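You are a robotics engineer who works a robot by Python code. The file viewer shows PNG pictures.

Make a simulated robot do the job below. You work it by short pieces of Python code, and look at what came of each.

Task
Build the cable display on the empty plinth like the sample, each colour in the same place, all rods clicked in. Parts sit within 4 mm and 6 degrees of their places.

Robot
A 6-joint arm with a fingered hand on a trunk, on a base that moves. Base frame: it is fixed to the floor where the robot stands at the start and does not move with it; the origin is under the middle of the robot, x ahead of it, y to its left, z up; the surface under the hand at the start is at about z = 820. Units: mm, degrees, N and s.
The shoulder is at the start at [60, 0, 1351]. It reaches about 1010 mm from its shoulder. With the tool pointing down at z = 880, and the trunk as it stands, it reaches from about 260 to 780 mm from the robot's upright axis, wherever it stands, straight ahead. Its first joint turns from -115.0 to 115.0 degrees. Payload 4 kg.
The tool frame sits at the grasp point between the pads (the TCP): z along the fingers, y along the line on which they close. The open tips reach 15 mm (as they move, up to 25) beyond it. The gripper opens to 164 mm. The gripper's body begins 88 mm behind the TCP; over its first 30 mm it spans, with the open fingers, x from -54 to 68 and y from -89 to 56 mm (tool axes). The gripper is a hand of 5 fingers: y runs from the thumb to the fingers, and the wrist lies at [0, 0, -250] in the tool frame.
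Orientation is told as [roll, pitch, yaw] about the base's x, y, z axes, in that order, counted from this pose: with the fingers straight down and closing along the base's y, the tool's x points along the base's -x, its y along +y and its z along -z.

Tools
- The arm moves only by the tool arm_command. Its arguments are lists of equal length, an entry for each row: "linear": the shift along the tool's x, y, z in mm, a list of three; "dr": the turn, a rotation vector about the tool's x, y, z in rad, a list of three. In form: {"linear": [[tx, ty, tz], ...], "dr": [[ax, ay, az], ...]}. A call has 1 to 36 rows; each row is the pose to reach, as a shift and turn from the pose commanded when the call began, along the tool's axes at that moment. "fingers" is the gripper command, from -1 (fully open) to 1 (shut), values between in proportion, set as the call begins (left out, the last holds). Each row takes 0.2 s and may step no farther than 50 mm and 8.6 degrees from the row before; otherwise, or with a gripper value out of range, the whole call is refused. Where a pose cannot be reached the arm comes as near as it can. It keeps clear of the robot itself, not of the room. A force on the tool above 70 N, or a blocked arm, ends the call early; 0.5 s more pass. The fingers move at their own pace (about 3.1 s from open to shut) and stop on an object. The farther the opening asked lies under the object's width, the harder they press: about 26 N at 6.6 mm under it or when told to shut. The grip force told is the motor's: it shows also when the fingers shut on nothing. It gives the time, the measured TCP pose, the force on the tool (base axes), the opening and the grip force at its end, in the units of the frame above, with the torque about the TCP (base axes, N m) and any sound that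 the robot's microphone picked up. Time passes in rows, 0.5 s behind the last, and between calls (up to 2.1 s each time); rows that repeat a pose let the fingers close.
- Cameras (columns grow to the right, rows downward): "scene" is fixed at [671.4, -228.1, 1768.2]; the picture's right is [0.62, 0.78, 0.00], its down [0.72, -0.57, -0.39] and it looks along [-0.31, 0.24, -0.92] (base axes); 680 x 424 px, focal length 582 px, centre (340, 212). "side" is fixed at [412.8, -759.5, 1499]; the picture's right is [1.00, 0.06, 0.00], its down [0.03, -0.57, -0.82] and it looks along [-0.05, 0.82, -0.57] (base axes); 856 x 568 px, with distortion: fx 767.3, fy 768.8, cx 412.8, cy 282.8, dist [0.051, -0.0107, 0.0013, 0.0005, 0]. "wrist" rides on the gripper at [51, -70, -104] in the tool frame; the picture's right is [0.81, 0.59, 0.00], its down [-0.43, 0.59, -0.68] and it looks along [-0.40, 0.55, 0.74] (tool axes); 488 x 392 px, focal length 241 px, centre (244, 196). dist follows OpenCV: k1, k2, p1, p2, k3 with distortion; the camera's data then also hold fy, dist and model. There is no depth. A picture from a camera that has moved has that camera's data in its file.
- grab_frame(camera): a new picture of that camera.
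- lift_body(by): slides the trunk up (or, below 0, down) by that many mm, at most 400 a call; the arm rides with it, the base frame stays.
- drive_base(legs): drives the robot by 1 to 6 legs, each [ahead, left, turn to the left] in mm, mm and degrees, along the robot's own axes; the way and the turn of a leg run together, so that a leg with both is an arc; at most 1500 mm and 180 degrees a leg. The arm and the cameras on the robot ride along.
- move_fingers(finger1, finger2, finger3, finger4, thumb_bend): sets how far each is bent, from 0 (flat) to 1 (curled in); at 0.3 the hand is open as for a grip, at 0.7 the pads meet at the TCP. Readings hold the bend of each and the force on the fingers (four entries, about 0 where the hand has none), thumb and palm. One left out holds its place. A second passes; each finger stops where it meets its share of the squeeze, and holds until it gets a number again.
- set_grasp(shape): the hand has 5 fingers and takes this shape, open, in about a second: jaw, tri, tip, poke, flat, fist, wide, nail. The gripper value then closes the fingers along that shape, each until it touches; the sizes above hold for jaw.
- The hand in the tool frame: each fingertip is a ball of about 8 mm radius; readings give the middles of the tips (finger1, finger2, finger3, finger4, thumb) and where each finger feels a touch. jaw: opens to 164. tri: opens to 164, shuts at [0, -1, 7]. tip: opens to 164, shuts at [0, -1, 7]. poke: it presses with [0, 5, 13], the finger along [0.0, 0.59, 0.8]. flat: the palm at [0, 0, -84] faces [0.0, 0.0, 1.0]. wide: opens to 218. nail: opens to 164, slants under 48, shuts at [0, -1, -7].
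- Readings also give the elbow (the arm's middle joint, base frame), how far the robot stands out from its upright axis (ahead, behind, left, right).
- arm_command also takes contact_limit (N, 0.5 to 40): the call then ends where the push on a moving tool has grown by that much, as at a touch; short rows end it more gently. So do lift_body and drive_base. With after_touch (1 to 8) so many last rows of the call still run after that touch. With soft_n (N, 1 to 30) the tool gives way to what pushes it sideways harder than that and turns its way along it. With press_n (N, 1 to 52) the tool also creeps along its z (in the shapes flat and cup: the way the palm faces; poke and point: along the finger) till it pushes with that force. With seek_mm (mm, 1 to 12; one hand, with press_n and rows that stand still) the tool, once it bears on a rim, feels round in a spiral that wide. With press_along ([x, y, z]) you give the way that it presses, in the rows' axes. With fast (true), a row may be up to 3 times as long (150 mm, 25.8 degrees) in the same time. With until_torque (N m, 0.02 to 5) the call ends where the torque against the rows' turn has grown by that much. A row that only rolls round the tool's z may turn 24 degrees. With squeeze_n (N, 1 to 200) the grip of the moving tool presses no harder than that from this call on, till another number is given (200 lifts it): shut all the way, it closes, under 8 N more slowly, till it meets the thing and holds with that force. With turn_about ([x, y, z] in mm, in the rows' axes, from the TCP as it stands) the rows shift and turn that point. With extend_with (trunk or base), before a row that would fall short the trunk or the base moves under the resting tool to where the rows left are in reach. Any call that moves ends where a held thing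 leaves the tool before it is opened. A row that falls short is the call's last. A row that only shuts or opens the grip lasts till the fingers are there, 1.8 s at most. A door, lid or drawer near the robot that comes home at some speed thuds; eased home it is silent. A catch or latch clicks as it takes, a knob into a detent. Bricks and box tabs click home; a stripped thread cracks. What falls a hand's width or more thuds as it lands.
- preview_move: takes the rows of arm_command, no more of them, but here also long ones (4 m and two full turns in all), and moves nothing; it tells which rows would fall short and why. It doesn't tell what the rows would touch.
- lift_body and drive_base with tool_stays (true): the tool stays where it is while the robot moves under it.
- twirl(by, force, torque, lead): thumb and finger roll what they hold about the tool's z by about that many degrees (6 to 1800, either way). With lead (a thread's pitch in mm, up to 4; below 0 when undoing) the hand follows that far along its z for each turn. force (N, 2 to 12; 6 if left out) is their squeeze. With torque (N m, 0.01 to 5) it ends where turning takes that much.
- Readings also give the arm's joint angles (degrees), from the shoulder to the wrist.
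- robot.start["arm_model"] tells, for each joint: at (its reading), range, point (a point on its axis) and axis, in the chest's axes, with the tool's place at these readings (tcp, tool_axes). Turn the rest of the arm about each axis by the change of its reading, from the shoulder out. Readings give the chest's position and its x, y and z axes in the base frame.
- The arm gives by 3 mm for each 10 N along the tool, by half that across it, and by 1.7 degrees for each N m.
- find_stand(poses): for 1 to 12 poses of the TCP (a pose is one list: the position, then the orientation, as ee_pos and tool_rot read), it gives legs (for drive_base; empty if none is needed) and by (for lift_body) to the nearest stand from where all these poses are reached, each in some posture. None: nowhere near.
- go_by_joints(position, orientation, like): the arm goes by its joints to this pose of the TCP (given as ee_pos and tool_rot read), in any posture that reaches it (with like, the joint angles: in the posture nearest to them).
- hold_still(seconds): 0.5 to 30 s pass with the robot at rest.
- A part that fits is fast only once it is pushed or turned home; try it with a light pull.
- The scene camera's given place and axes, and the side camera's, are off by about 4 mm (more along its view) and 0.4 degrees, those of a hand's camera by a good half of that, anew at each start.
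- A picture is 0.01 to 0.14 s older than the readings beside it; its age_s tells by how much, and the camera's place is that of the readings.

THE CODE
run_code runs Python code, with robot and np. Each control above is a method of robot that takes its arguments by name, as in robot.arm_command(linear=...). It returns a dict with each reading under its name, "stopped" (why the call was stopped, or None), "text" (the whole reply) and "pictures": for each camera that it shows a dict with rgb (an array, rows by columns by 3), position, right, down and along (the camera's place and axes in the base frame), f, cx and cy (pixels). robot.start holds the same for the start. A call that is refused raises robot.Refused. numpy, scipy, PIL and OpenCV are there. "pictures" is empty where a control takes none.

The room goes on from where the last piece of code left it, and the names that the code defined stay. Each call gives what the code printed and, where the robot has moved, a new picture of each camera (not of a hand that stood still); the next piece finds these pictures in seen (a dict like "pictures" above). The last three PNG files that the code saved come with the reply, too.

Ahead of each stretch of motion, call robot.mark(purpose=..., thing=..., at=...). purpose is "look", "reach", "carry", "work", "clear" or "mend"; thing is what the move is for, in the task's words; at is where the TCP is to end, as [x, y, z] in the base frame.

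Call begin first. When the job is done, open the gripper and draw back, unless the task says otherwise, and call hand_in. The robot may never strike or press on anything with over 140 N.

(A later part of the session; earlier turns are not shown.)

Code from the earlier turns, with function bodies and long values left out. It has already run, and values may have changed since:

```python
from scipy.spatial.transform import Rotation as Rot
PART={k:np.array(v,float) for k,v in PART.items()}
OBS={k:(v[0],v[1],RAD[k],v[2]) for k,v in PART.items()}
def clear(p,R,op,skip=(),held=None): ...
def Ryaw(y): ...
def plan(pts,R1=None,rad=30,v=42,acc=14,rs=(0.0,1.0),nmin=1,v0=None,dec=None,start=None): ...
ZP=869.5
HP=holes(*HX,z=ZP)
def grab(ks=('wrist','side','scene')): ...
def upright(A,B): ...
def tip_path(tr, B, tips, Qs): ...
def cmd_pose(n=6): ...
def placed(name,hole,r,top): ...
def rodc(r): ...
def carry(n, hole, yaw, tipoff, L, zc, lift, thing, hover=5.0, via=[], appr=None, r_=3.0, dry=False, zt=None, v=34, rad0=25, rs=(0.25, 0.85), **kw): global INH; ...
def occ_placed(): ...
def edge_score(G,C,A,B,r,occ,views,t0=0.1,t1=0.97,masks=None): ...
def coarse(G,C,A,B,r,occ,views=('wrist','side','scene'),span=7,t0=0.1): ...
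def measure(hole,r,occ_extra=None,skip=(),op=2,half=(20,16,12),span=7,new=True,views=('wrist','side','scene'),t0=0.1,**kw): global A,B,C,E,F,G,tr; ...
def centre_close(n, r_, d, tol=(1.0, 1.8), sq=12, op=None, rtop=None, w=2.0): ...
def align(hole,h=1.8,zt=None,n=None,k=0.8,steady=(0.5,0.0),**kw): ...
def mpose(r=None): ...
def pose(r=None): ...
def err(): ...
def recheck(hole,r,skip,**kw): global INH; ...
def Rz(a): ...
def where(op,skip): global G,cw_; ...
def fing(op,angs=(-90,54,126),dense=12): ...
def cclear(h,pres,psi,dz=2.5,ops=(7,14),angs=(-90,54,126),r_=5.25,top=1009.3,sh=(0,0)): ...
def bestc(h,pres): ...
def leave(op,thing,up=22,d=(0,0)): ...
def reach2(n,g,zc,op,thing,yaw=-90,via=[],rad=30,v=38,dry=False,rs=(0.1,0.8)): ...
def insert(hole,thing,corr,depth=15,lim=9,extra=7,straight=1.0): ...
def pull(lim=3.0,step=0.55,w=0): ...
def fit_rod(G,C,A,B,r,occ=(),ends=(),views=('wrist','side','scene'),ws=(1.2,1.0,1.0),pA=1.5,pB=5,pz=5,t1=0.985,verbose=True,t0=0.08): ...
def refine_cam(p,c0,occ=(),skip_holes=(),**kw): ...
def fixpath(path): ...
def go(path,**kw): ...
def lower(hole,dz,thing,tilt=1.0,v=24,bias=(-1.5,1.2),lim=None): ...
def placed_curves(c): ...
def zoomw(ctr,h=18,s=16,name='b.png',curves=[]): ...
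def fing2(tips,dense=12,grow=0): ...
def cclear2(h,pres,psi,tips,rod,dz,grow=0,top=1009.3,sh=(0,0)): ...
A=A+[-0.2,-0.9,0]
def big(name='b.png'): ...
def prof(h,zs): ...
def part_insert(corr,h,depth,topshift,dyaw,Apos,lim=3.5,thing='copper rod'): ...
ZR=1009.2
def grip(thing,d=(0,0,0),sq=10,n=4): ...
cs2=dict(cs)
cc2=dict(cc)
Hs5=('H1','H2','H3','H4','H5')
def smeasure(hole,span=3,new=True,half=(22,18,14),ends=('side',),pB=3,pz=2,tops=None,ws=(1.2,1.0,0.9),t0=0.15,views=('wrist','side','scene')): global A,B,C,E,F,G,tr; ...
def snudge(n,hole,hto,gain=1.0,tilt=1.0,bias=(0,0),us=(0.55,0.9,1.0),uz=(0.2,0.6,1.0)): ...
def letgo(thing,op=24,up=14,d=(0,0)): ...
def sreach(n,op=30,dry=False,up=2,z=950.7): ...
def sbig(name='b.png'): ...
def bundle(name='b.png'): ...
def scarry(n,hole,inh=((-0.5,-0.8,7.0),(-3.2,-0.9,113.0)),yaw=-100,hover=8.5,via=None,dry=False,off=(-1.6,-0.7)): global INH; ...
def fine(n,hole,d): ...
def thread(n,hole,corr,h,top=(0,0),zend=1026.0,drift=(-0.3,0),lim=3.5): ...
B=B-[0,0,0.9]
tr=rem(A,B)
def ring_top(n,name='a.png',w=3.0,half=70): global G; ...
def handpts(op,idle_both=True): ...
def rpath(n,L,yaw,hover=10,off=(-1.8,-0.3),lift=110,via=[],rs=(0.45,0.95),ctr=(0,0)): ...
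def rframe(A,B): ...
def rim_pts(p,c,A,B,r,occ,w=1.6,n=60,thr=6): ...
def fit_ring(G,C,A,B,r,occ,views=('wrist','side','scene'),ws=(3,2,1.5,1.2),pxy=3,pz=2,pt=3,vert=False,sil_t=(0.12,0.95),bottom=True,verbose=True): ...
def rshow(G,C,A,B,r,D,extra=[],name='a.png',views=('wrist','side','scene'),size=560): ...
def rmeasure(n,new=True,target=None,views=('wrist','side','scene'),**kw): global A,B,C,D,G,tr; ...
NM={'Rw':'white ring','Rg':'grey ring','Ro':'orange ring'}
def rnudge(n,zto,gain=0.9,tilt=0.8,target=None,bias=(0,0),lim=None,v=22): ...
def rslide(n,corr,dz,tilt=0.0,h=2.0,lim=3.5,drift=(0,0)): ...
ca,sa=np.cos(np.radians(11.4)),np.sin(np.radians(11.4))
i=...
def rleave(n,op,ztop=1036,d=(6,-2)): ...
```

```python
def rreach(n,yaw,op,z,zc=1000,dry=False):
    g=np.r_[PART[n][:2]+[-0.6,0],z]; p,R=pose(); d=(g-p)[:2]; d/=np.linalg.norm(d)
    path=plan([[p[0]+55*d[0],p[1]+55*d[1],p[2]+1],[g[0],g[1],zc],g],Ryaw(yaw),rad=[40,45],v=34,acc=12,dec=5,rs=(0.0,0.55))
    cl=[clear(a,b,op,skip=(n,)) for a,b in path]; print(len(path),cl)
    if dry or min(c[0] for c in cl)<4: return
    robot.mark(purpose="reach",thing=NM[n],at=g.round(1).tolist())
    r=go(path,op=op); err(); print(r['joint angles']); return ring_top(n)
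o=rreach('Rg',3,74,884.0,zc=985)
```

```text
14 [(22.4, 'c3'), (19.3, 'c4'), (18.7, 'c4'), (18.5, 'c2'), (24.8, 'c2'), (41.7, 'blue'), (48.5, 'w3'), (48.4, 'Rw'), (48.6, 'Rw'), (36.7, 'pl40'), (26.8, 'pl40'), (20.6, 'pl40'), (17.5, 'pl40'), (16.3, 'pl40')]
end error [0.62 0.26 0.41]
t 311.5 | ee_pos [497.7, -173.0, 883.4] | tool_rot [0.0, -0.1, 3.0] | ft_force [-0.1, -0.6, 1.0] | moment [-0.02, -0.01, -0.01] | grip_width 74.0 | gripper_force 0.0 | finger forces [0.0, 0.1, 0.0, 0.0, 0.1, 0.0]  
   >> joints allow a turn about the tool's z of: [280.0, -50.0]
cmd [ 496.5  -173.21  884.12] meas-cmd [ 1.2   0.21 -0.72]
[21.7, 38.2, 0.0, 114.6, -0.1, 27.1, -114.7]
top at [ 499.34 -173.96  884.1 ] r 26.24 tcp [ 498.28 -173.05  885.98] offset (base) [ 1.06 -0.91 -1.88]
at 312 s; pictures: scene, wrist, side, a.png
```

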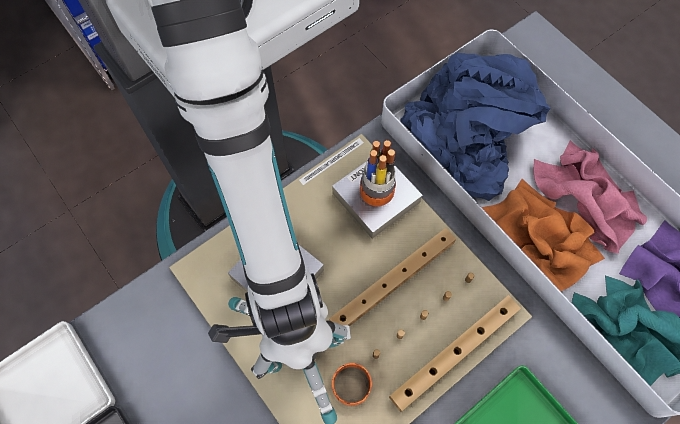

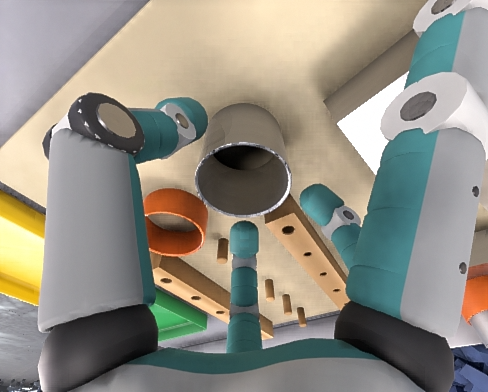

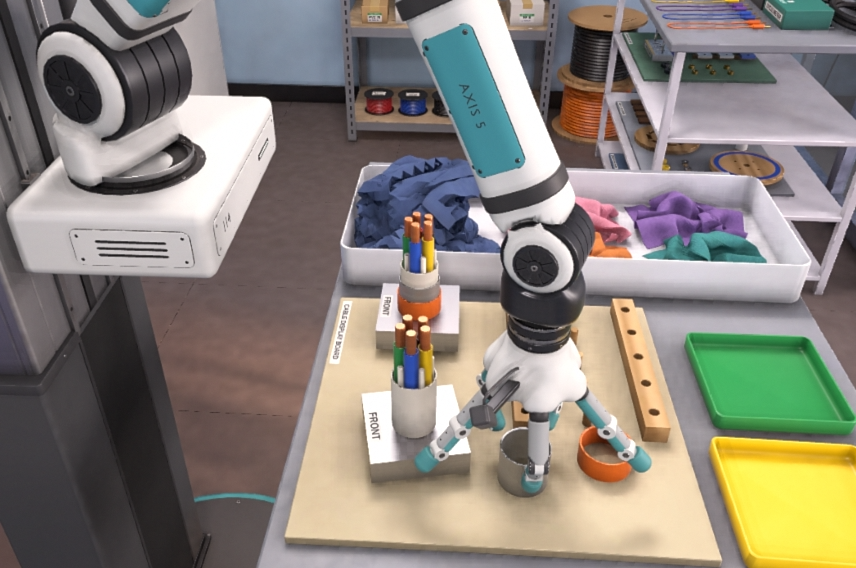

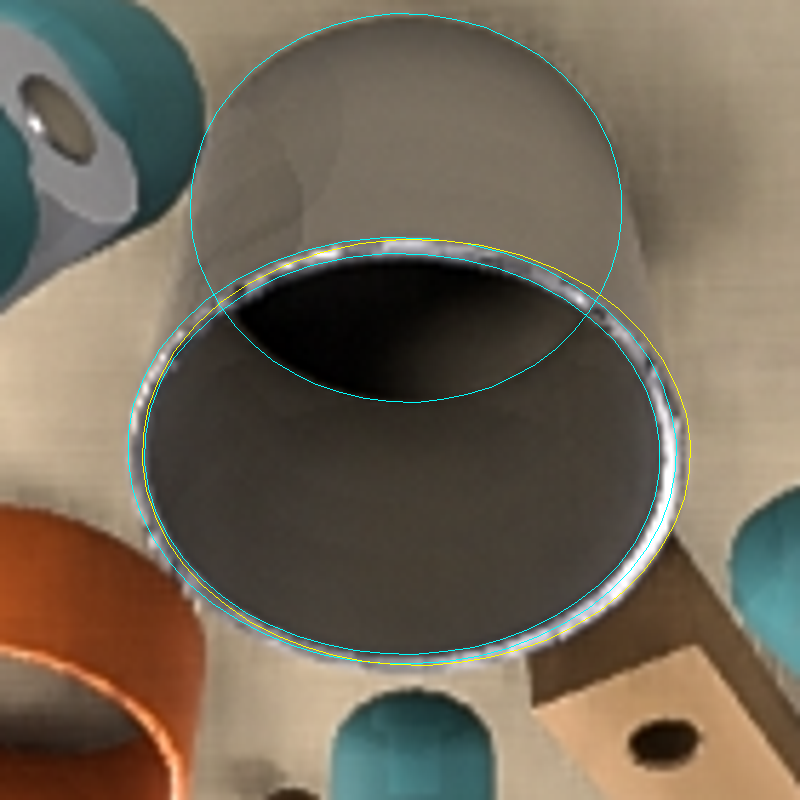

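```python
r=grip("grey ring",(0.8,-0.8,-0.3),sq=8,n=8)
ff=r['finger forces']
if min(ff[1],ff[2],ff[4])>2.0:
    OBS.pop('Rg'); path=rpath('Rg',47.5,-25,lift=135,rs=(0.62,1.0),off=(-1.9,-0.3),hover=9,ctr=(-0.8,0.8))
```

```text
t 313.6 | ee_pos [498.6, -174.9, 883.6] | tool_rot [0.0, -0.1, 3.0] | ft_force [-0.3, -1.0, 0.1] | moment [0.0, 0.0, -0.01] | grip_width 52.7 | gripper_force 8.3 | finger forces [0.1, 4.3, 4.0, 0.1, 6.3, 0.1]  
   >> mean force: [0.03, 0.22, 0.06]
   >> touch: [-, [14.8, 21.5, 5.5], [-15.7, 19.2, 5.9], -, [-1.0, -28.8, 6.1]]
   >> joints allow a turn about the tool's z of: [280.0, -50.0]
14 [((19.4, 'pl40'), (30.0, 'pl56')), ((29.0, 'pl40'), (30.0, 'pl56')), ((48.6, 'pl40'), (32.0, 'pl56')), ((50.5, 'Rw'), (51.1, 'pl56')), ((54.1, 'blue'), (76.0, 'Rw')), ((50.9, 'c2'), (71.7, 'yellow')), ((48.9, 'c2'), (56.7, 'yellow')), ((52.9, 'c5'), (35.9, 'c5')), ((53.9, 'c4'), (21.3, 'c5')), ((53.0, 'c4'), (20.9, 'c4')), ((53.8, 'c4'), (20.9, 'c1')), ((53.1, 'c3'), (19.7, 'c1')), ((46.4, 'c4'), (12.9, 'c1')), ((42.6, 'c4'), (8.9, 'c1'))]
every row is in reach
fingertips at the last pose, as now bent (base frame): [[265.0, -117.0, 1067.0], [366.0, -99.0, 1060.0], [400.0, -115.0, 1060.0], [452.0, -205.0, 1069.0], [358.0, -162.0, 1060.0]
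at 314 s; pictures: scene, wrist, side
```

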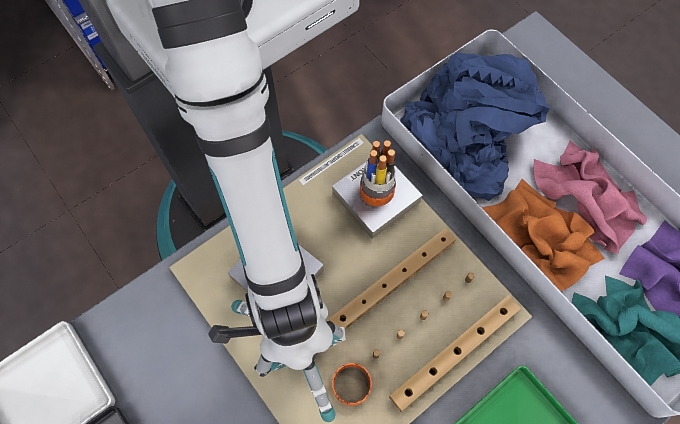

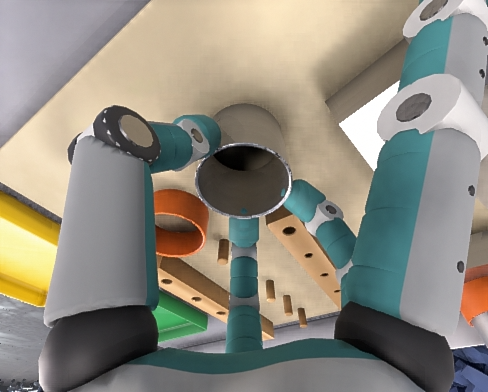

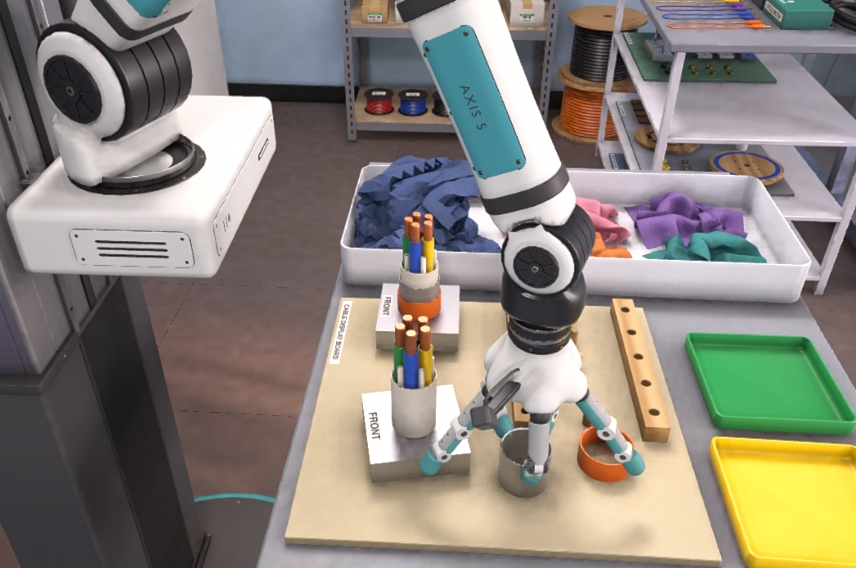

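```python
GW=grab(('side',))
Aw=np.r_[HP['h0'][:2],940.0]; Bw=HP['h0'].copy()
occ=[(np.r_[HP[h][:2],945],np.r_[HP[h][:2],ZR],9) for h in Hs5]
a_,b_,D_=fit_ring(GW,{'side':cs2},Aw,Bw,25.2,occ,views=('side',),vert=True,pz=0.3,ws=(1.5,1.2))
print('white',b_-HP['h0'])
robot.mark(purpose="carry",thing="grey ring",at=path[-1][0].round(1).tolist())
r=go(path); err()
for H_ in (49,47):
    INH=(np.array([-0.8,0.6,-0.3]),np.array([-0.8,0.8,H_-0.3]))
    rmeasure('Rg',new=(H_==49))
```

```text
ring A [ 375.53 -128.95  940.03] B [ 375.53 -128.95  869.53] {'sideR': (17, 0.22), 'sideS': (28, 0.06), 'sideB': (19, 0.1)}
white [0.21 0.38 0.03]
end error [-0.26  0.09 -0.37]
t 316.7 | ee_pos [373.0, -130.0, 1067.5] | tool_rot [-0.1, 0.1, -24.7] | ft_force [0.0, 0.1, -1.4] | moment [-0.03, -0.01, -0.02] | grip_width 51.8 | gripper_force 8.2 | finger forces [0.0, 4.1, 4.2, 0.0, 6.3, 0.0]  
   >> touch: [-, [14.7, 20.9, 5.7], [-16.0, 20.0, 6.0], -, [-0.7, -28.8, 5.4]]
   >> joints allow a turn about the tool's z of: [260.0, -80.0]
cmd [ 372.51 -129.97 1065.45] meas-cmd [ 0.49 -0.03  2.05]
coarse cam [ 0.2  0.2 -2.5] cam fix [-0.05  0.04 -0.59 -0.01 -0.01 -0.  ] n 68 med 0.13
ring A [ 372.82 -131.27 1067.06] B [ 372.64 -131.37 1018.06] {'wristR': (48, 0.26), 'wristS': (9, 0.11), 'wristB': (17, 0.19), 'sideR': (32, 0.3), 'sideS': (11, 0.11), 'sideB': (20, 0.4), 'sceneR': (11, 0.3), 'sceneS': (3, 0.14), 'sceneB': (11, 0.16)}
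in hand [-0.54 -1.59 -1.18] [-0.37 -1.69 47.82] tcp [ 372.99 -129.6  1065.87] [ -0.08  -0.06 -24.82]
end-target [ -2.67  -2.05 148.56] lean [0.21 0.12]
coarse cam [ 0.2  0.2 -2.5] cam fix [-0.05  0.04 -0.59 -0.01 -0.01 -0.  ] n 68 med 0.13
ring A [ 372.94 -131.09 1066.49] B [ 373.22 -132.54 1019.51] {'wristR': (49, 0.14), 'wristS': (6, 0.48), 'wristB': (7, 0.55), 'sideR': (24, 0.19), 'sideS': (10, 0.03), 'sideB': (21, 0.25), 'sceneR': (11, 0.27), 'sceneS': (4, 0.07), 'sceneB': (14, 0.15)}
in hand [-0.58 -1.37 -0.62] [-1.39 -2.51 46.36] tcp [ 372.99 -129.6  1065.87] [ -0.08  -0.06 -24.82]
end-target [ -2.1   -3.21 150.01] lean [-0.34  1.77]
at 317 s; pictures: scene, wrist, side, a.png
```

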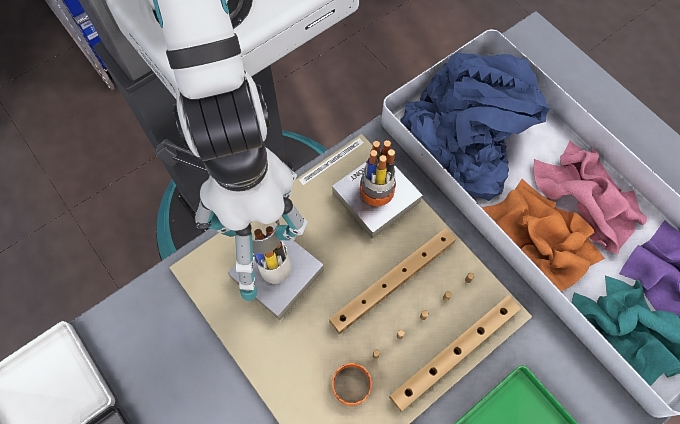

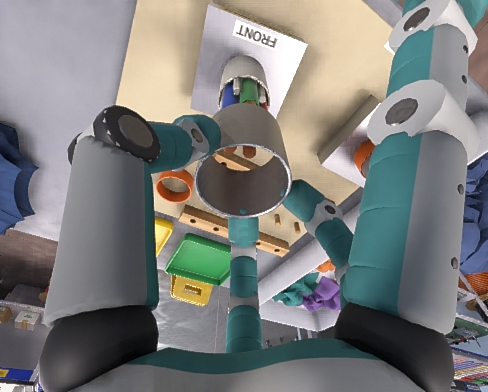

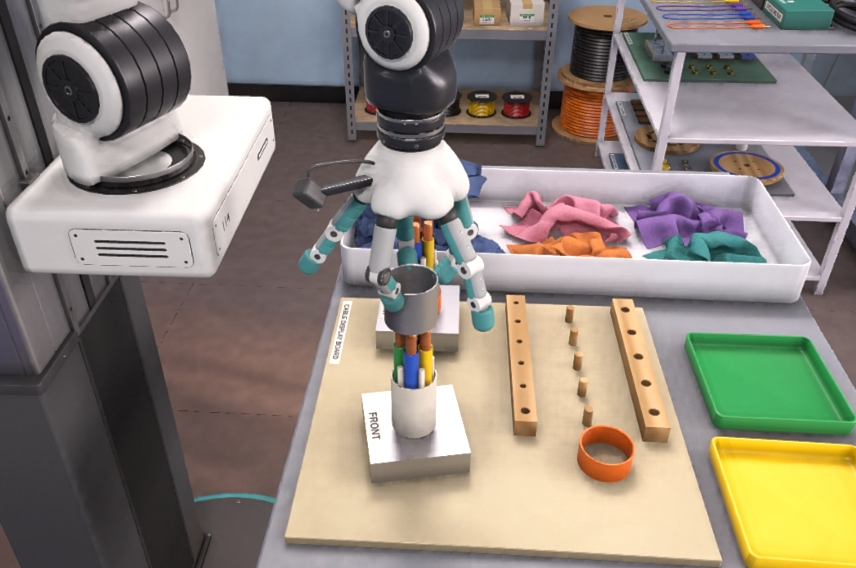

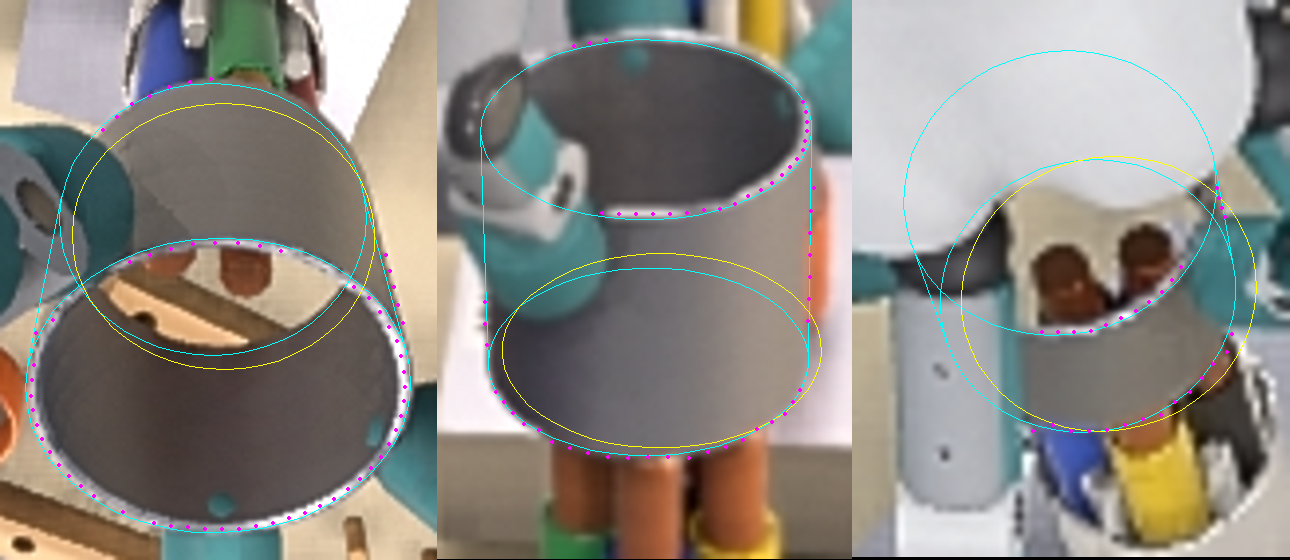

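```python
TW=HP['h0']+[0.25,0.3,0]
INH=(np.array([-0.5,-1.5,-1.2]),np.array([-0.5,-1.5,48.6]))
rmeasure('Rg',new=False,target=TW,pt=1.5)
r=rnudge('Rg',944.5,gain=0.85,tilt=0.0,target=TW,bias=(-0.3,0))
rmeasure('Rg',target=TW,pt=1.0)
```

```text
coarse cam [ 0.2  0.2 -2.5] cam fix [-0.05  0.04 -0.59 -0.01 -0.01 -0.  ] n 68 med 0.13
ring A [ 372.86 -131.24 1067.27] B [ 372.76 -131.08 1017.47] {'wristR': (38, 0.22), 'wristS': (9, 0.07), 'wristB': (18, 0.21), 'sideR': (36, 0.23), 'sideS': (11, 0.08), 'sideB': (19, 0.79), 'sceneR': (11, 0.34), 'sceneS': (3, 0.2), 'sceneB': (12, 0.19)}
in hand [-0.56 -1.54 -1.4 ] [-0.36 -1.37 48.4 ] tcp [ 372.99 -129.6  1065.87] [ -0.08  -0.06 -24.82]
end-target [ -2.8   -2.05 147.97] lean [ 0.11 -0.19]
t 318.7 | ee_pos [374.6, -127.3, 992.8] | tool_rot [0.0, 0.0, -24.7] | ft_force [-0.3, 0.0, -0.9] | moment [-0.02, -0.04, 0.0] | grip_width 50.0 | gripper_force 7.2 | finger forces [0.0, 5.0, 3.7, 0.1, 6.3, 0.0]  
   >> touch: [-, [15.6, 20.4, 6.7], [-14.6, 20.0, 6.9], -, [-2.0, -28.9, 6.2]]
   >> joints allow a turn about the tool's z of: [260.0, -80.0]
cmd [ 374.74 -128.51  992.65] meas-cmd [-0.14  1.21  0.15]
coarse cam [-0.5 -0.5  0.5] cam fix [ 0.13  0.07 -0.81  0.01 -0.    0.02] n 57 med 0.11
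ring A [ 374.78 -129.62  993.43] B [ 374.93 -128.81  943.64] {'wristR': (18, 0.27), 'wristS': (9, 0.08), 'wristB': (17, 0.11), 'sideR': (22, 0.31), 'sideS': (12, 0.12), 'sideB': (21, 0.23), 'sceneR': (12, 0.21), 'sceneS': (1, 0.26), 'sceneB': (13, 0.69)}
in hand [-0.09 -1.81 -0.15] [ 0.16 -0.97 49.65] tcp [ 375.45 -127.95  993.29] [ -0.04  -0.06 -24.7 ]
end-target [-0.63  0.22 74.14] lean [-0.17 -0.94]
at 319 s; pictures: scene, wrist, side, a.png
```

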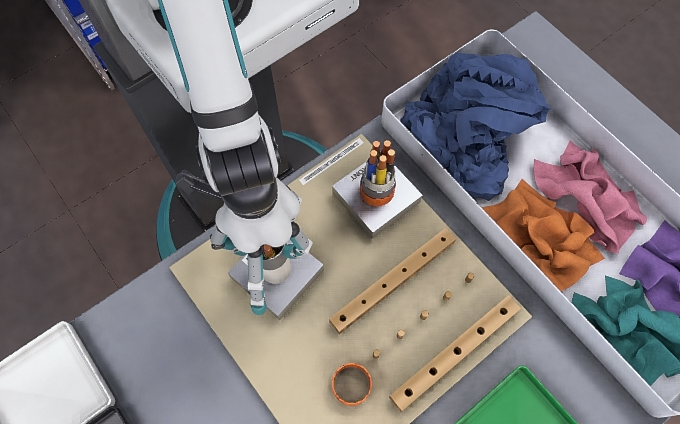

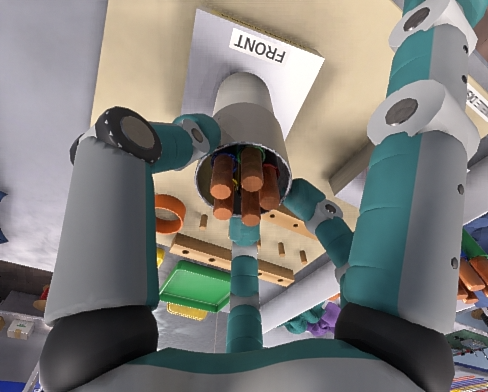

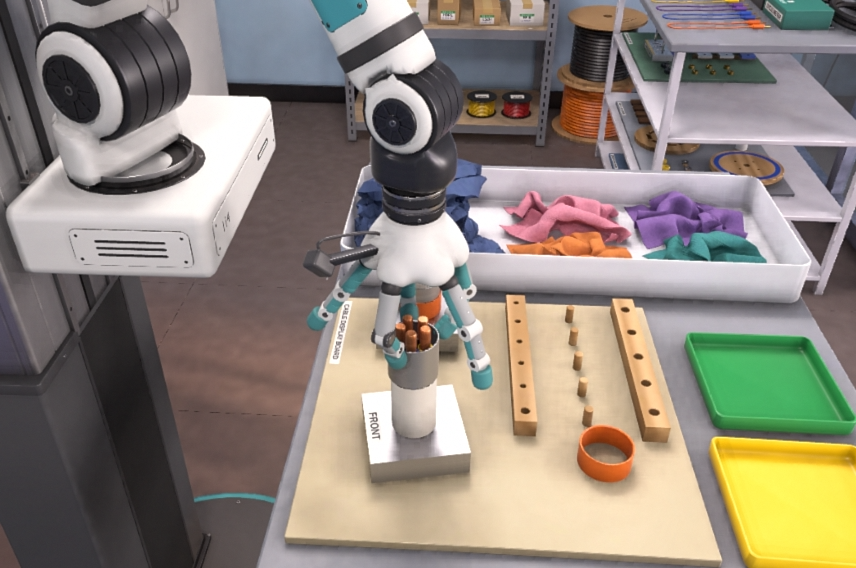

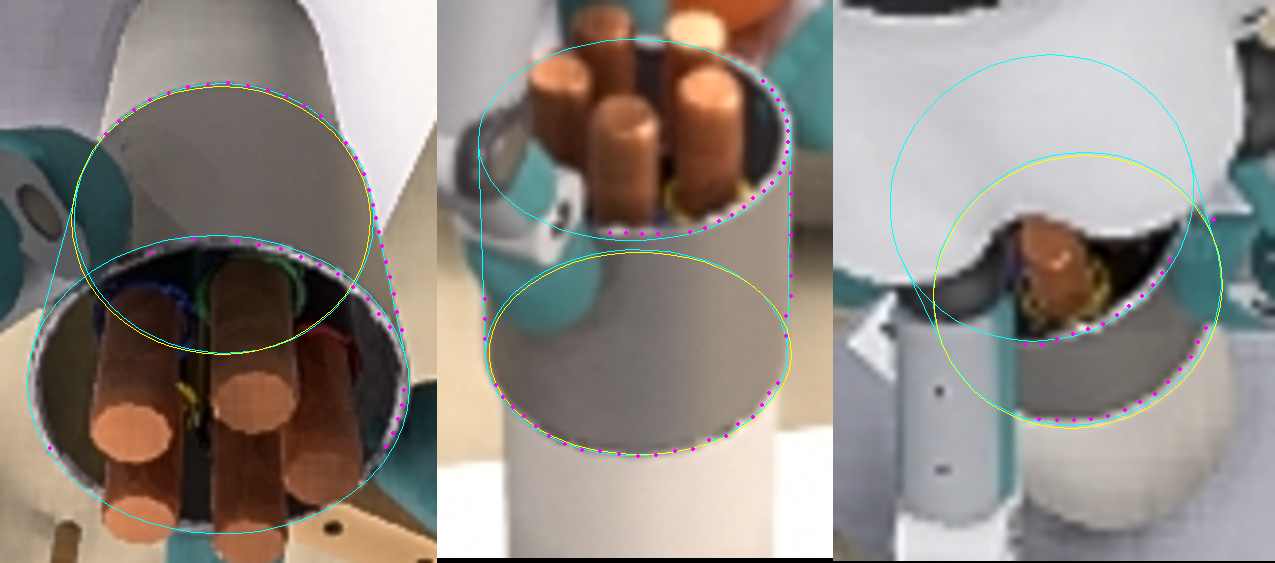

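```python
r=rslide('Rg',(0.35,0.0),64,h=3.6,lim=4.0,drift=(-0.3,0.0))
rmeasure('Rg',target=TW,pt=1.0)
```

```text
t 322.0 | ee_pos [374.7, -129.1, 929.5] | tool_rot [0.0, 0.0, -24.7] | ft_force [0.3, 0.1, -0.4] | moment [-0.03, -0.01, 0.03] | grip_width 50.7 | gripper_force 7.3 | finger forces [0.0, 4.4, 4.2, 0.0, 6.6, 0.0]  
   >> touch: [-, [15.3, 21.5, 6.3], [-15.2, 20.5, 7.5], -, [-1.1, -28.9, 6.7]]
   >> joints allow a turn about the tool's z of: [260.0, -80.0]
went 64.2 of 64
coarse cam [ 0.9 -0.5  0.5] cam fix [-0.09  0.19 -0.28  0.02  0.02 -0.08] n 51 med 0.1
ring A [ 374.86 -131.08  931.43] B [ 375.5  -130.36  881.64] {'wristR': (13, 0.15), 'wristS': (9, 0.06), 'wristB': (15, 0.13), 'sideR': (8, 0.22), 'sideS': (11, 0.04), 'sideB': (20, 0.08), 'sceneR': (3, 0.15), 'sceneB': (12, 0.53)}
in hand [ 0.21 -2.08 -1.26] [-0.14 -1.17 48.53] tcp [ 375.92 -129.28  930.17] [  0.01   0.08 -24.74]
end-target [-0.06 -1.33 12.14] lean [-0.74 -0.83]
at 322 s; pictures: scene, wrist, side, a.png
```

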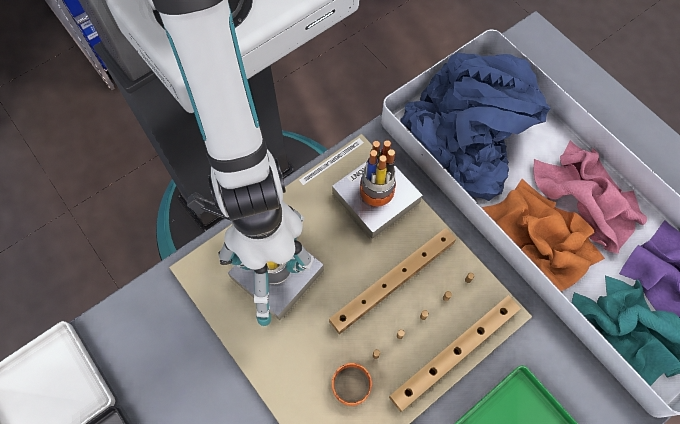

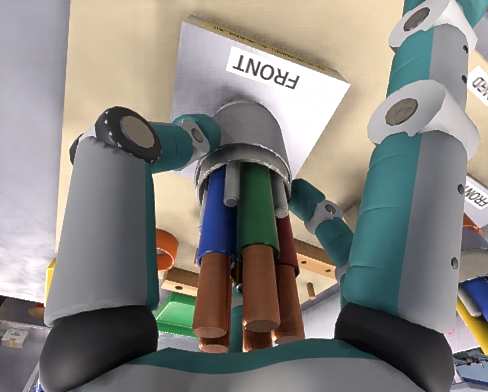

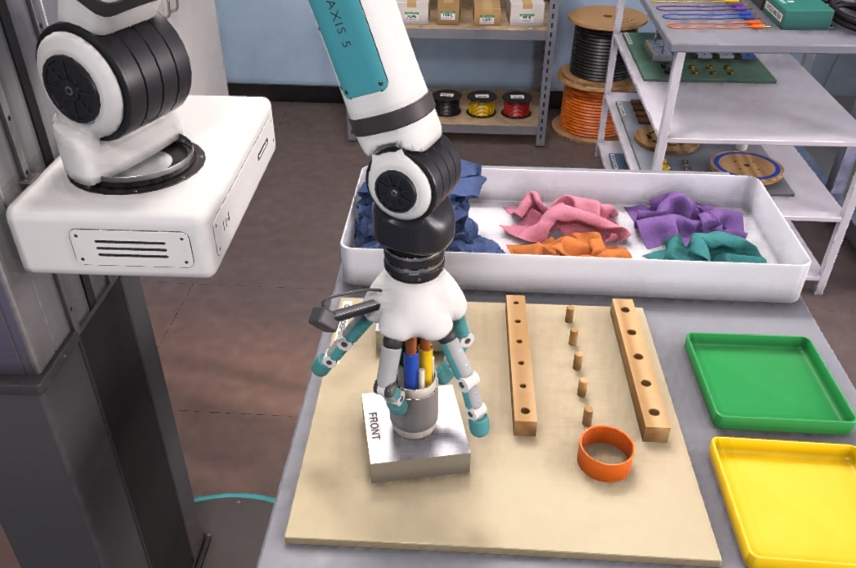

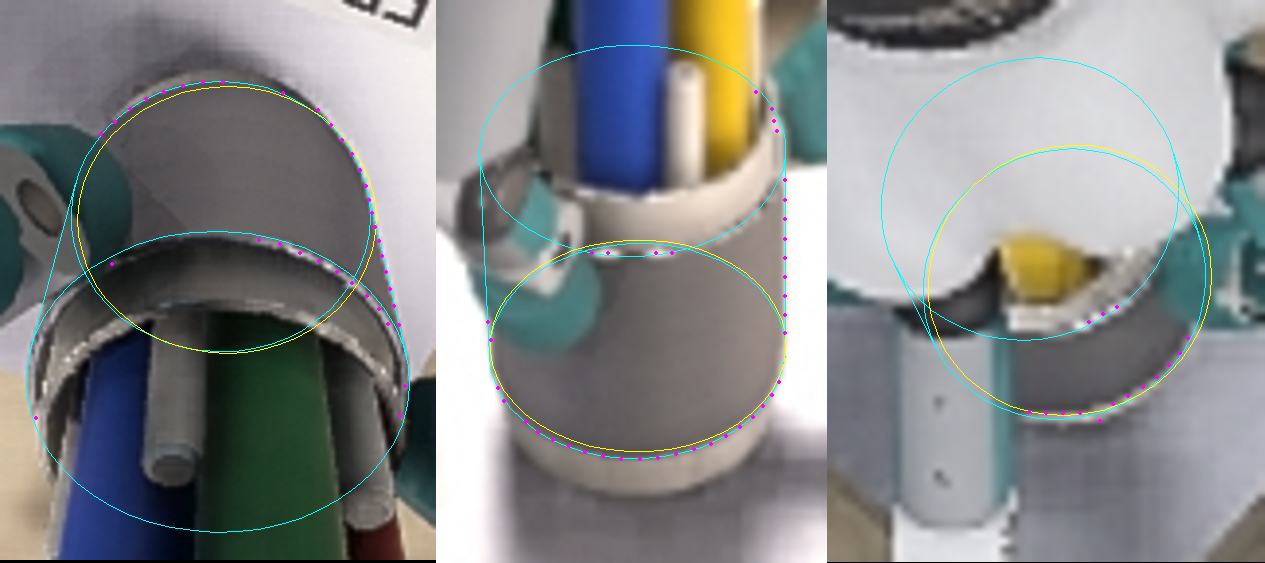

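```python
r=rleave('Rg',74,d=(7,-1))
OBS['Rg']=(HP['h0'][0],HP['h0'][1],27.3,920.0)
for i,y in enumerate((-85.8,-37,12.8,62.4,111.8)): OBS['peg%d'%i]=(579.2,y,6,860)
PART['Ro']=np.array([590.3,-145.2,864.0])
for yaw in (-40,-30,-25,-20,-15,-10,-5,0,5,10): print(yaw,[clear(np.r_[PART['Ro'][:2],z],Ryaw(yaw),78,skip=('Ro',)) for z in (950,900,864)])
bundle()
```

```text
t 325.1 | ee_pos [382.1, -127.9, 1037.8] | tool_rot [0.0, 0.0, -24.7] | ft_force [0.2, -0.3, 0.1] | moment [0.0, 0.04, 0.03] | grip_width 72.9 | gripper_force 0.0 | finger forces [0.1, 0.0, 0.0, 0.0, 0.0, 0.0]  
   >> joints allow a turn about the tool's z of: [260.0, -80.0]
-40 [(75.0, 'peg0'), (26.4, 'peg0'), (-9.0, 'rkw0')]
-30 [(67.0, 'Rw'), (24.9, 'peg0'), (-2.2, 'peg0')]
-25 [(65.1, 'Rw'), (24.7, 'peg0'), (-3.0, 'peg0')]
-20 [(65.0, 'Rw'), (24.9, 'peg0'), (-1.9, 'peg0')]
-15 [(66.7, 'Rw'), (25.5, 'peg0'), (0.5, 'peg0')]
-10 [(70.3, 'Rw'), (26.6, 'peg0'), (3.8, 'peg0')]
-5 [(75.4, 'Rw'), (28.1, 'peg0'), (7.6, 'peg0')]
0 [(76.6, 'peg0'), (30.1, 'peg0'), (11.0, 'rkc0')]
5 [(77.7, 'peg0'), (32.4, 'peg0'), (13.7, 'mat')]
10 [(78.9, 'peg0'), (35.0, 'peg0'), (13.7, 'mat')]
at 325 s; pictures: scene, wrist, side, b.png
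```

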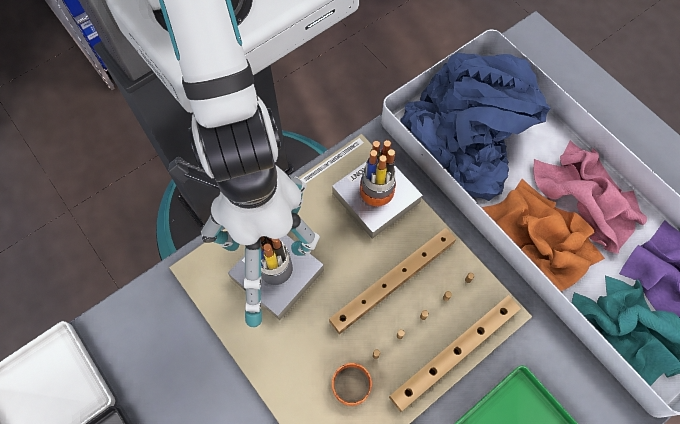

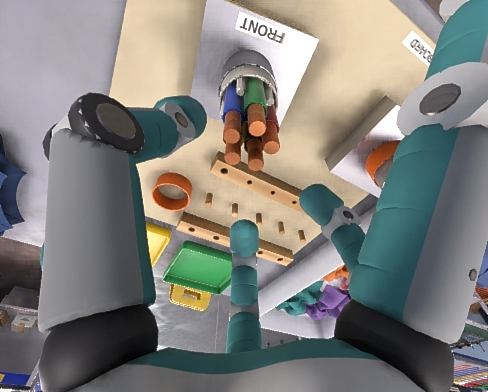

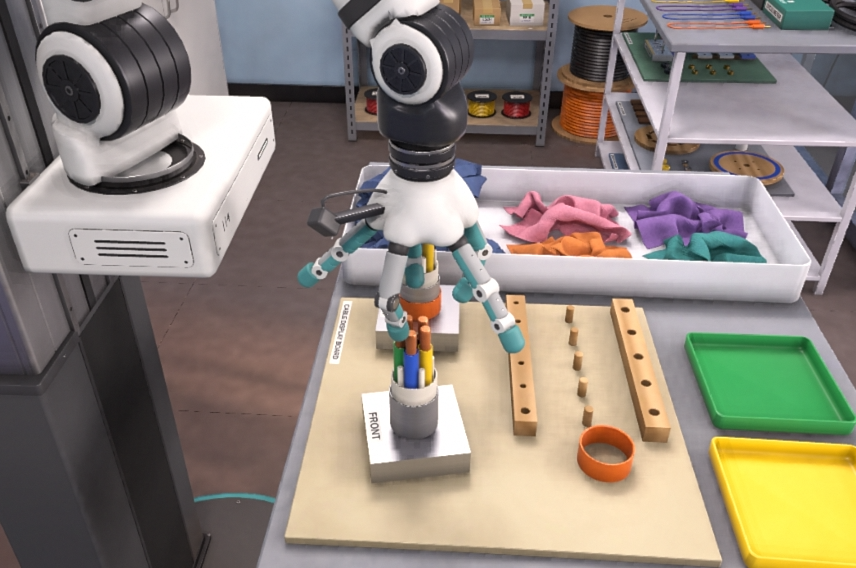

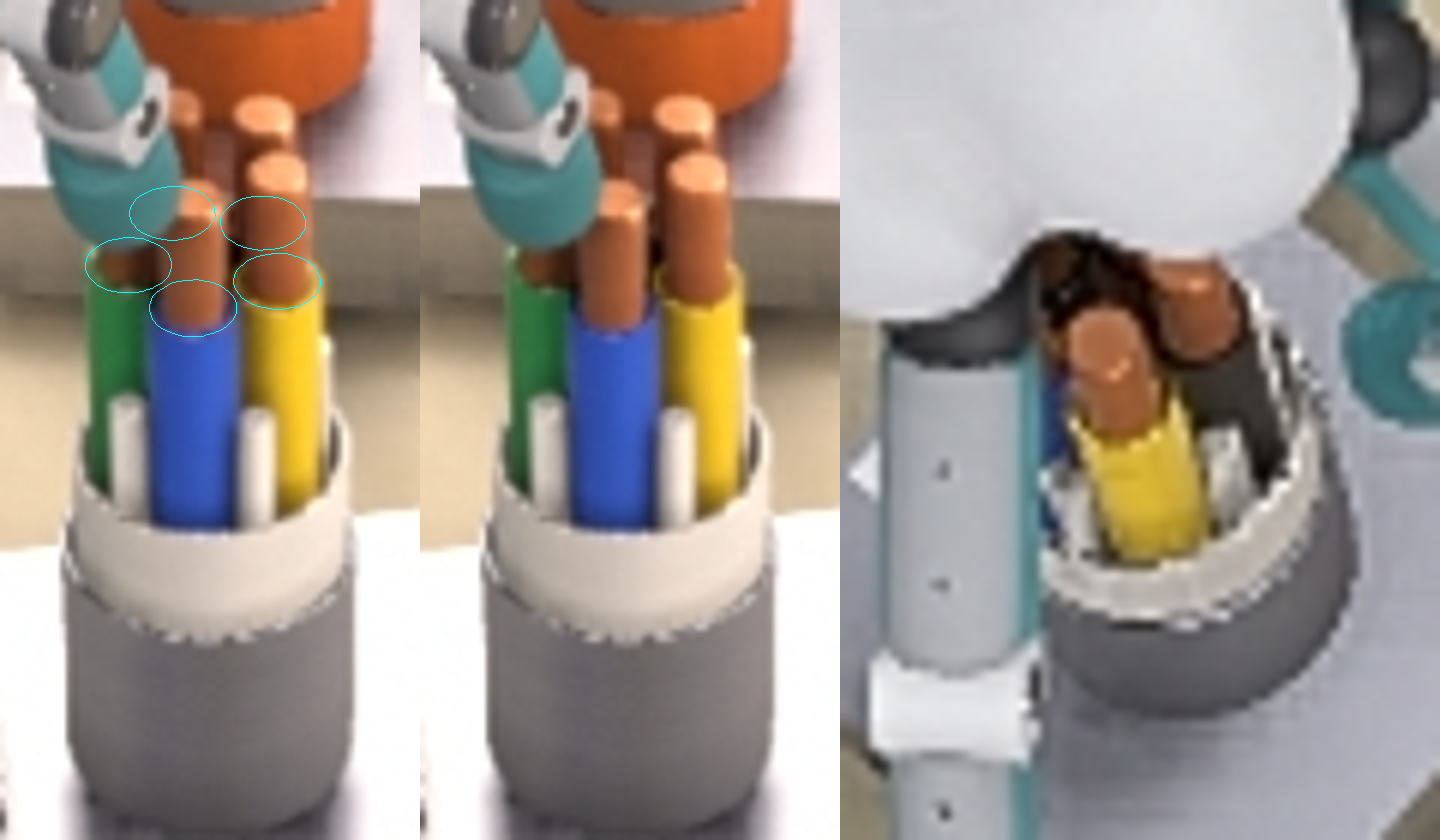

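```python
o=rreach('Ro',5,77,864.6,zc=950)
```

```text
14 [(23.2, 'c2'), (27.3, 'c4'), (10.8, 'c1'), (-4.7, 'c2'), (12.3, 'c2'), (37.1, 'yellow'), (58.1, 'yellow'), (76.1, 'Rw'), (58.7, 'peg0'), (38.6, 'peg0'), (25.2, 'peg0'), (18.3, 'peg0'), (15.8, 'rkc0'), (14.3, 'mat')]
at 325 s; pictures: scene, wrist, side
```

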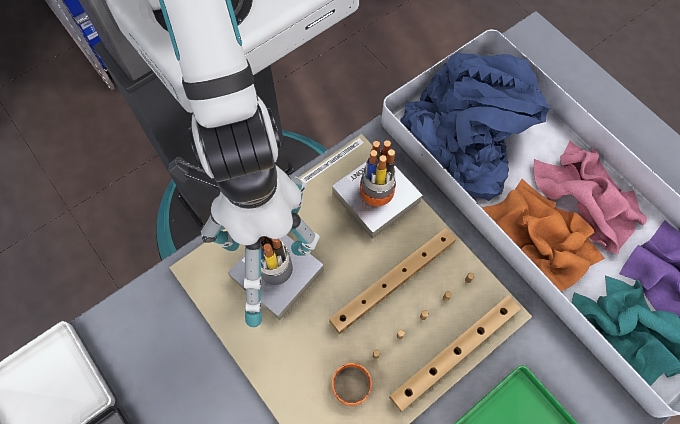

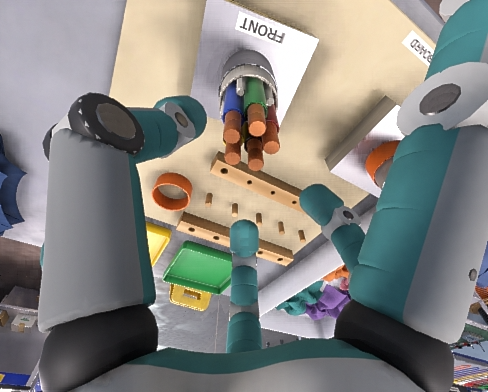

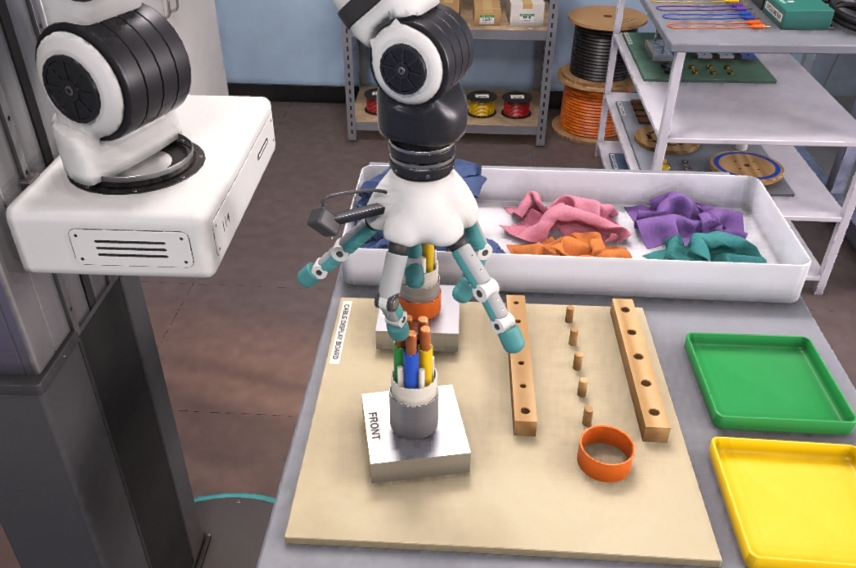

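```python
def rreach(n,yaw,op,z,zc=1000,dry=False,run=55):
    g=np.r_[PART[n][:2]+[-0.3,0],z]; p,R=pose(); d=(g-p)[:2]; d/=np.linalg.norm(d)
    path=plan([[p[0]+run*d[0],p[1]+run*d[1],p[2]+2],[g[0],g[1],zc],g],Ryaw(yaw),rad=[40,45],v=34,acc=12,dec=5,rs=(0.0,0.55))
    cl=[clear(a,b,op,skip=(n,)) for a,b in path]; print(len(path),cl)
    if dry or min(c[0] for c in cl)<10: return
    robot.mark(purpose="reach",thing=NM[n],at=g.round(1).tolist())
    r=go(path,op=op); err(); print(r['joint angles']); return ring_top(n)
o=rreach('Ro',5,77,864.6,zc=965,run=135)
```

```text
14 [(23.2, 'c2'), (28.2, 'c4'), (13.5, 'c1'), (14.3, 'c2'), (31.7, 'c5'), (49.7, 'c5'), (69.3, 'yellow'), (83.2, 'yellow'), (64.4, 'peg0'), (42.1, 'peg0'), (26.7, 'peg0'), (18.5, 'peg0'), (15.6, 'rkc0'), (14.3, 'mat')]
end error [ 0.07 -0.65  0.17]
t 328.4 | ee_pos [589.9, -146.5, 861.7] | tool_rot [-0.2, -0.2, 4.8] | ft_force [0.1, -0.3, 0.0] | moment [0.0, -0.01, 0.04] | grip_width 75.6 | gripper_force 0.2 | finger forces [0.0, 0.0, 0.0, 0.0, 0.1, 0.0]  
   >> joints allow a turn about the tool's z of: [280.0, -60.0]
cmd [ 590.26 -145.32  864.54] meas-cmd [-0.36 -1.18 -2.84]
[15.4, 48.3, 0.0, 97.9, -0.3, 33.6, -110.1]
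top at [ 590.26 -145.76  864.  ] r 28.09 tcp [ 588.97 -145.49  863.95] offset (base) [ 1.29 -0.26  0.05]
at 328 s; pictures: scene, wrist, side, a.png
```

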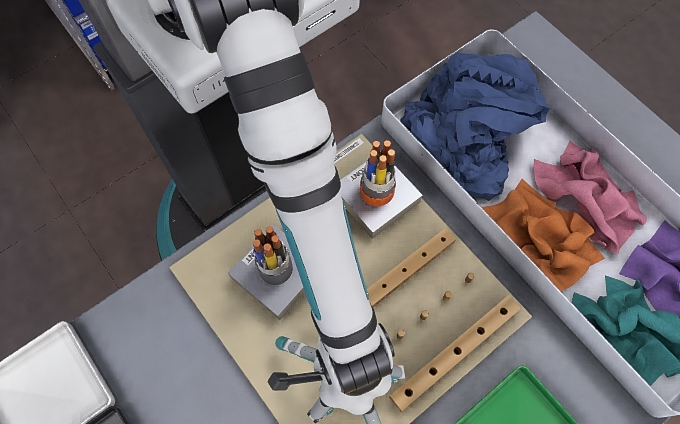

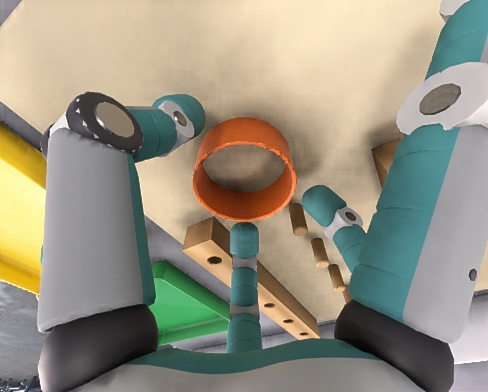

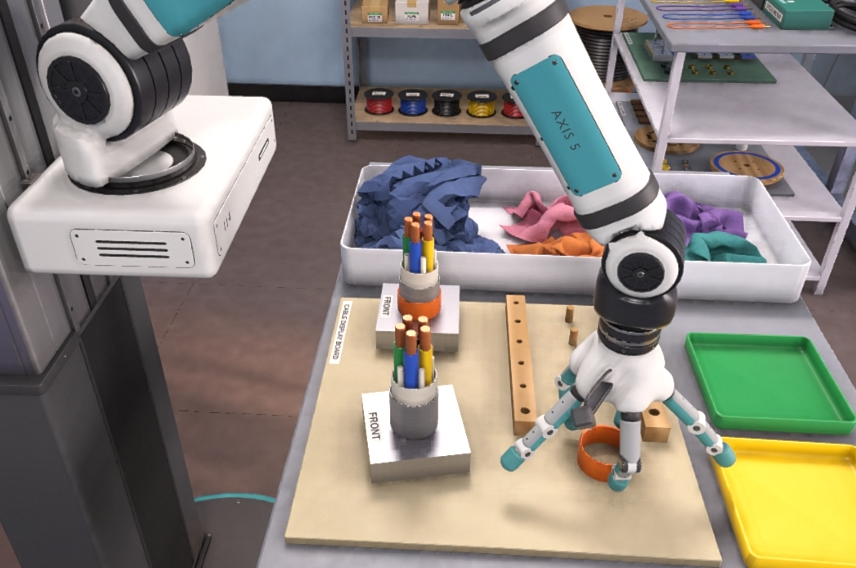

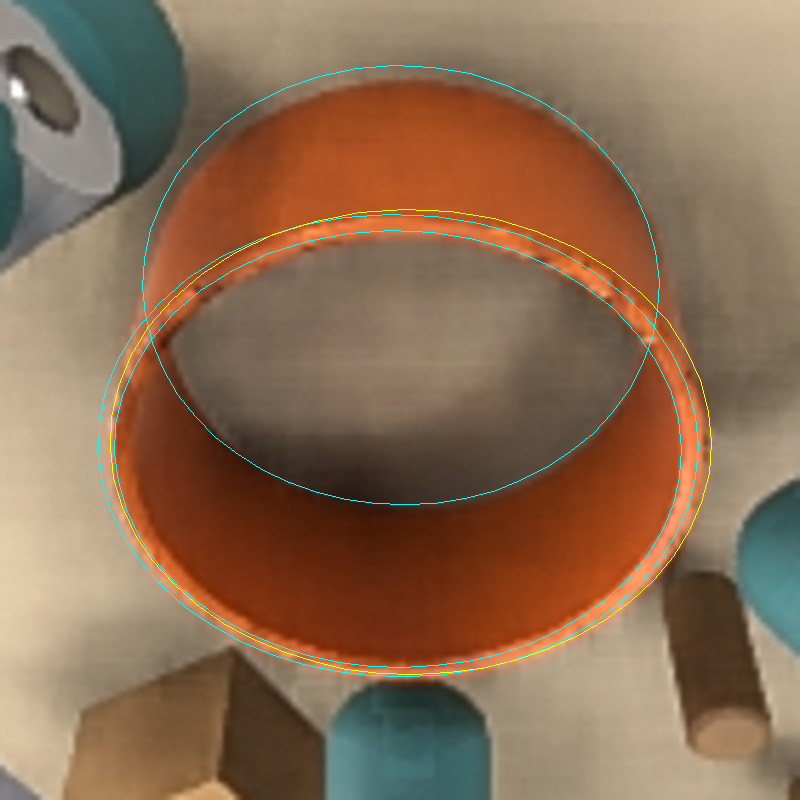

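```python
r=grip("orange ring",(0.5,0.0,0.3),sq=8,n=8)
GW=grab(('side','scene'))
occ=[(np.r_[HP['h0'][:2],950],np.r_[HP['h0'][:2],990],25)]
Cx={'side':cs2,'scene':cc2}
a_,b_,D_=fit_ring(GW,Cx,np.r_[HP['h0'][:2],919.3],HP['h0'].copy(),27.3,occ,views=('side','scene'),vert=True,pz=0.3,ws=(1.5,1.2))
print('grey',b_-HP['h0']); rshow(GW,Cx,a_,b_,27.3,D_,views=('side','scene'),name='b.png')
ff=r['finger forces']
if min(ff[1],ff[2],ff[4])>2.0:
    OBS.pop('Ro'); path=rpath('Ro',28.5,-25,lift=75,rs=(0.35,0.95),off=(-1.4,0.2),hover=9,ctr=(0,0),via=[[520,-140,1045]])
```

```text
t 330.9 | ee_pos [590.2, -145.4, 863.2] | tool_rot [-0.3, -0.2, 4.8] | ft_force [0.4, 0.0, 0.2] | moment [0.03, -0.04, 0.01] | grip_width 54.9 | gripper_force 7.8 | finger forces [0.1, 4.2, 5.1, 0.0, 7.5, 0.1]  
   >> mean force: [-0.15, -0.18, 0.17]
   >> touch: [-, [16.5, 23.7, 6.7], [-18.4, 25.6, 7.1], -, [-0.2, -27.8, 6.5]]
   >> joints allow a turn about the tool's z of: [280.0, -60.0]
ring A [ 375.35 -128.92  919.6 ] B [ 375.35 -128.92  869.8 ] {'sideR': (5, 0.18), 'sideS': (18, 0.09), 'sideB': (15, 0.12), 'sceneR': (9, 0.2), 'sceneS': (15, 0.09), 'sceneB': (21, 0.19)}
grey [0.04 0.4  0.3 ]
16 [((18.9, 'peg0'), (25.0, 'peg0')), ((24.1, 'peg0'), (25.0, 'peg0')), ((40.7, 'peg0'), (31.7, 'peg0')), ((67.5, 'peg0'), (54.4, 'peg0')), ((74.6, 'yellow'), (80.7, 'peg0')), ((60.9, 'yellow'), (106.6, 'peg0')), ((43.7, 'c5'), (112.8, 'yellow')), ((35.6, 'c5'), (93.0, 'c5')), ((27.5, 'c5'), (66.8, 'c5')), ((30.7, 'c1'), (39.9, 'c5')), ((36.4, 'c1'), (22.3, 'c5')), ((39.6, 'c4'), (20.9, 'c4')), ((36.6, 'c2'), (20.9, 'c1')), ((36.1, 'c2'), (19.6, 'c1')), ((30.3, 'c4'), (12.9, 'c1')), ((26.7, 'c4'), (8.9, 'c1'))]
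every row is in reach
fingertips at the last pose, as now bent (base frame): [[272.0, -118.0, 1047.0], [368.0, -94.0, 1042.0], [406.0, -112.0, 1040.0], [444.0, -194.0, 1043.0], [360.0, -161.0, 1041.0]
at 331 s; pictures: scene, wrist, side, b.png
```

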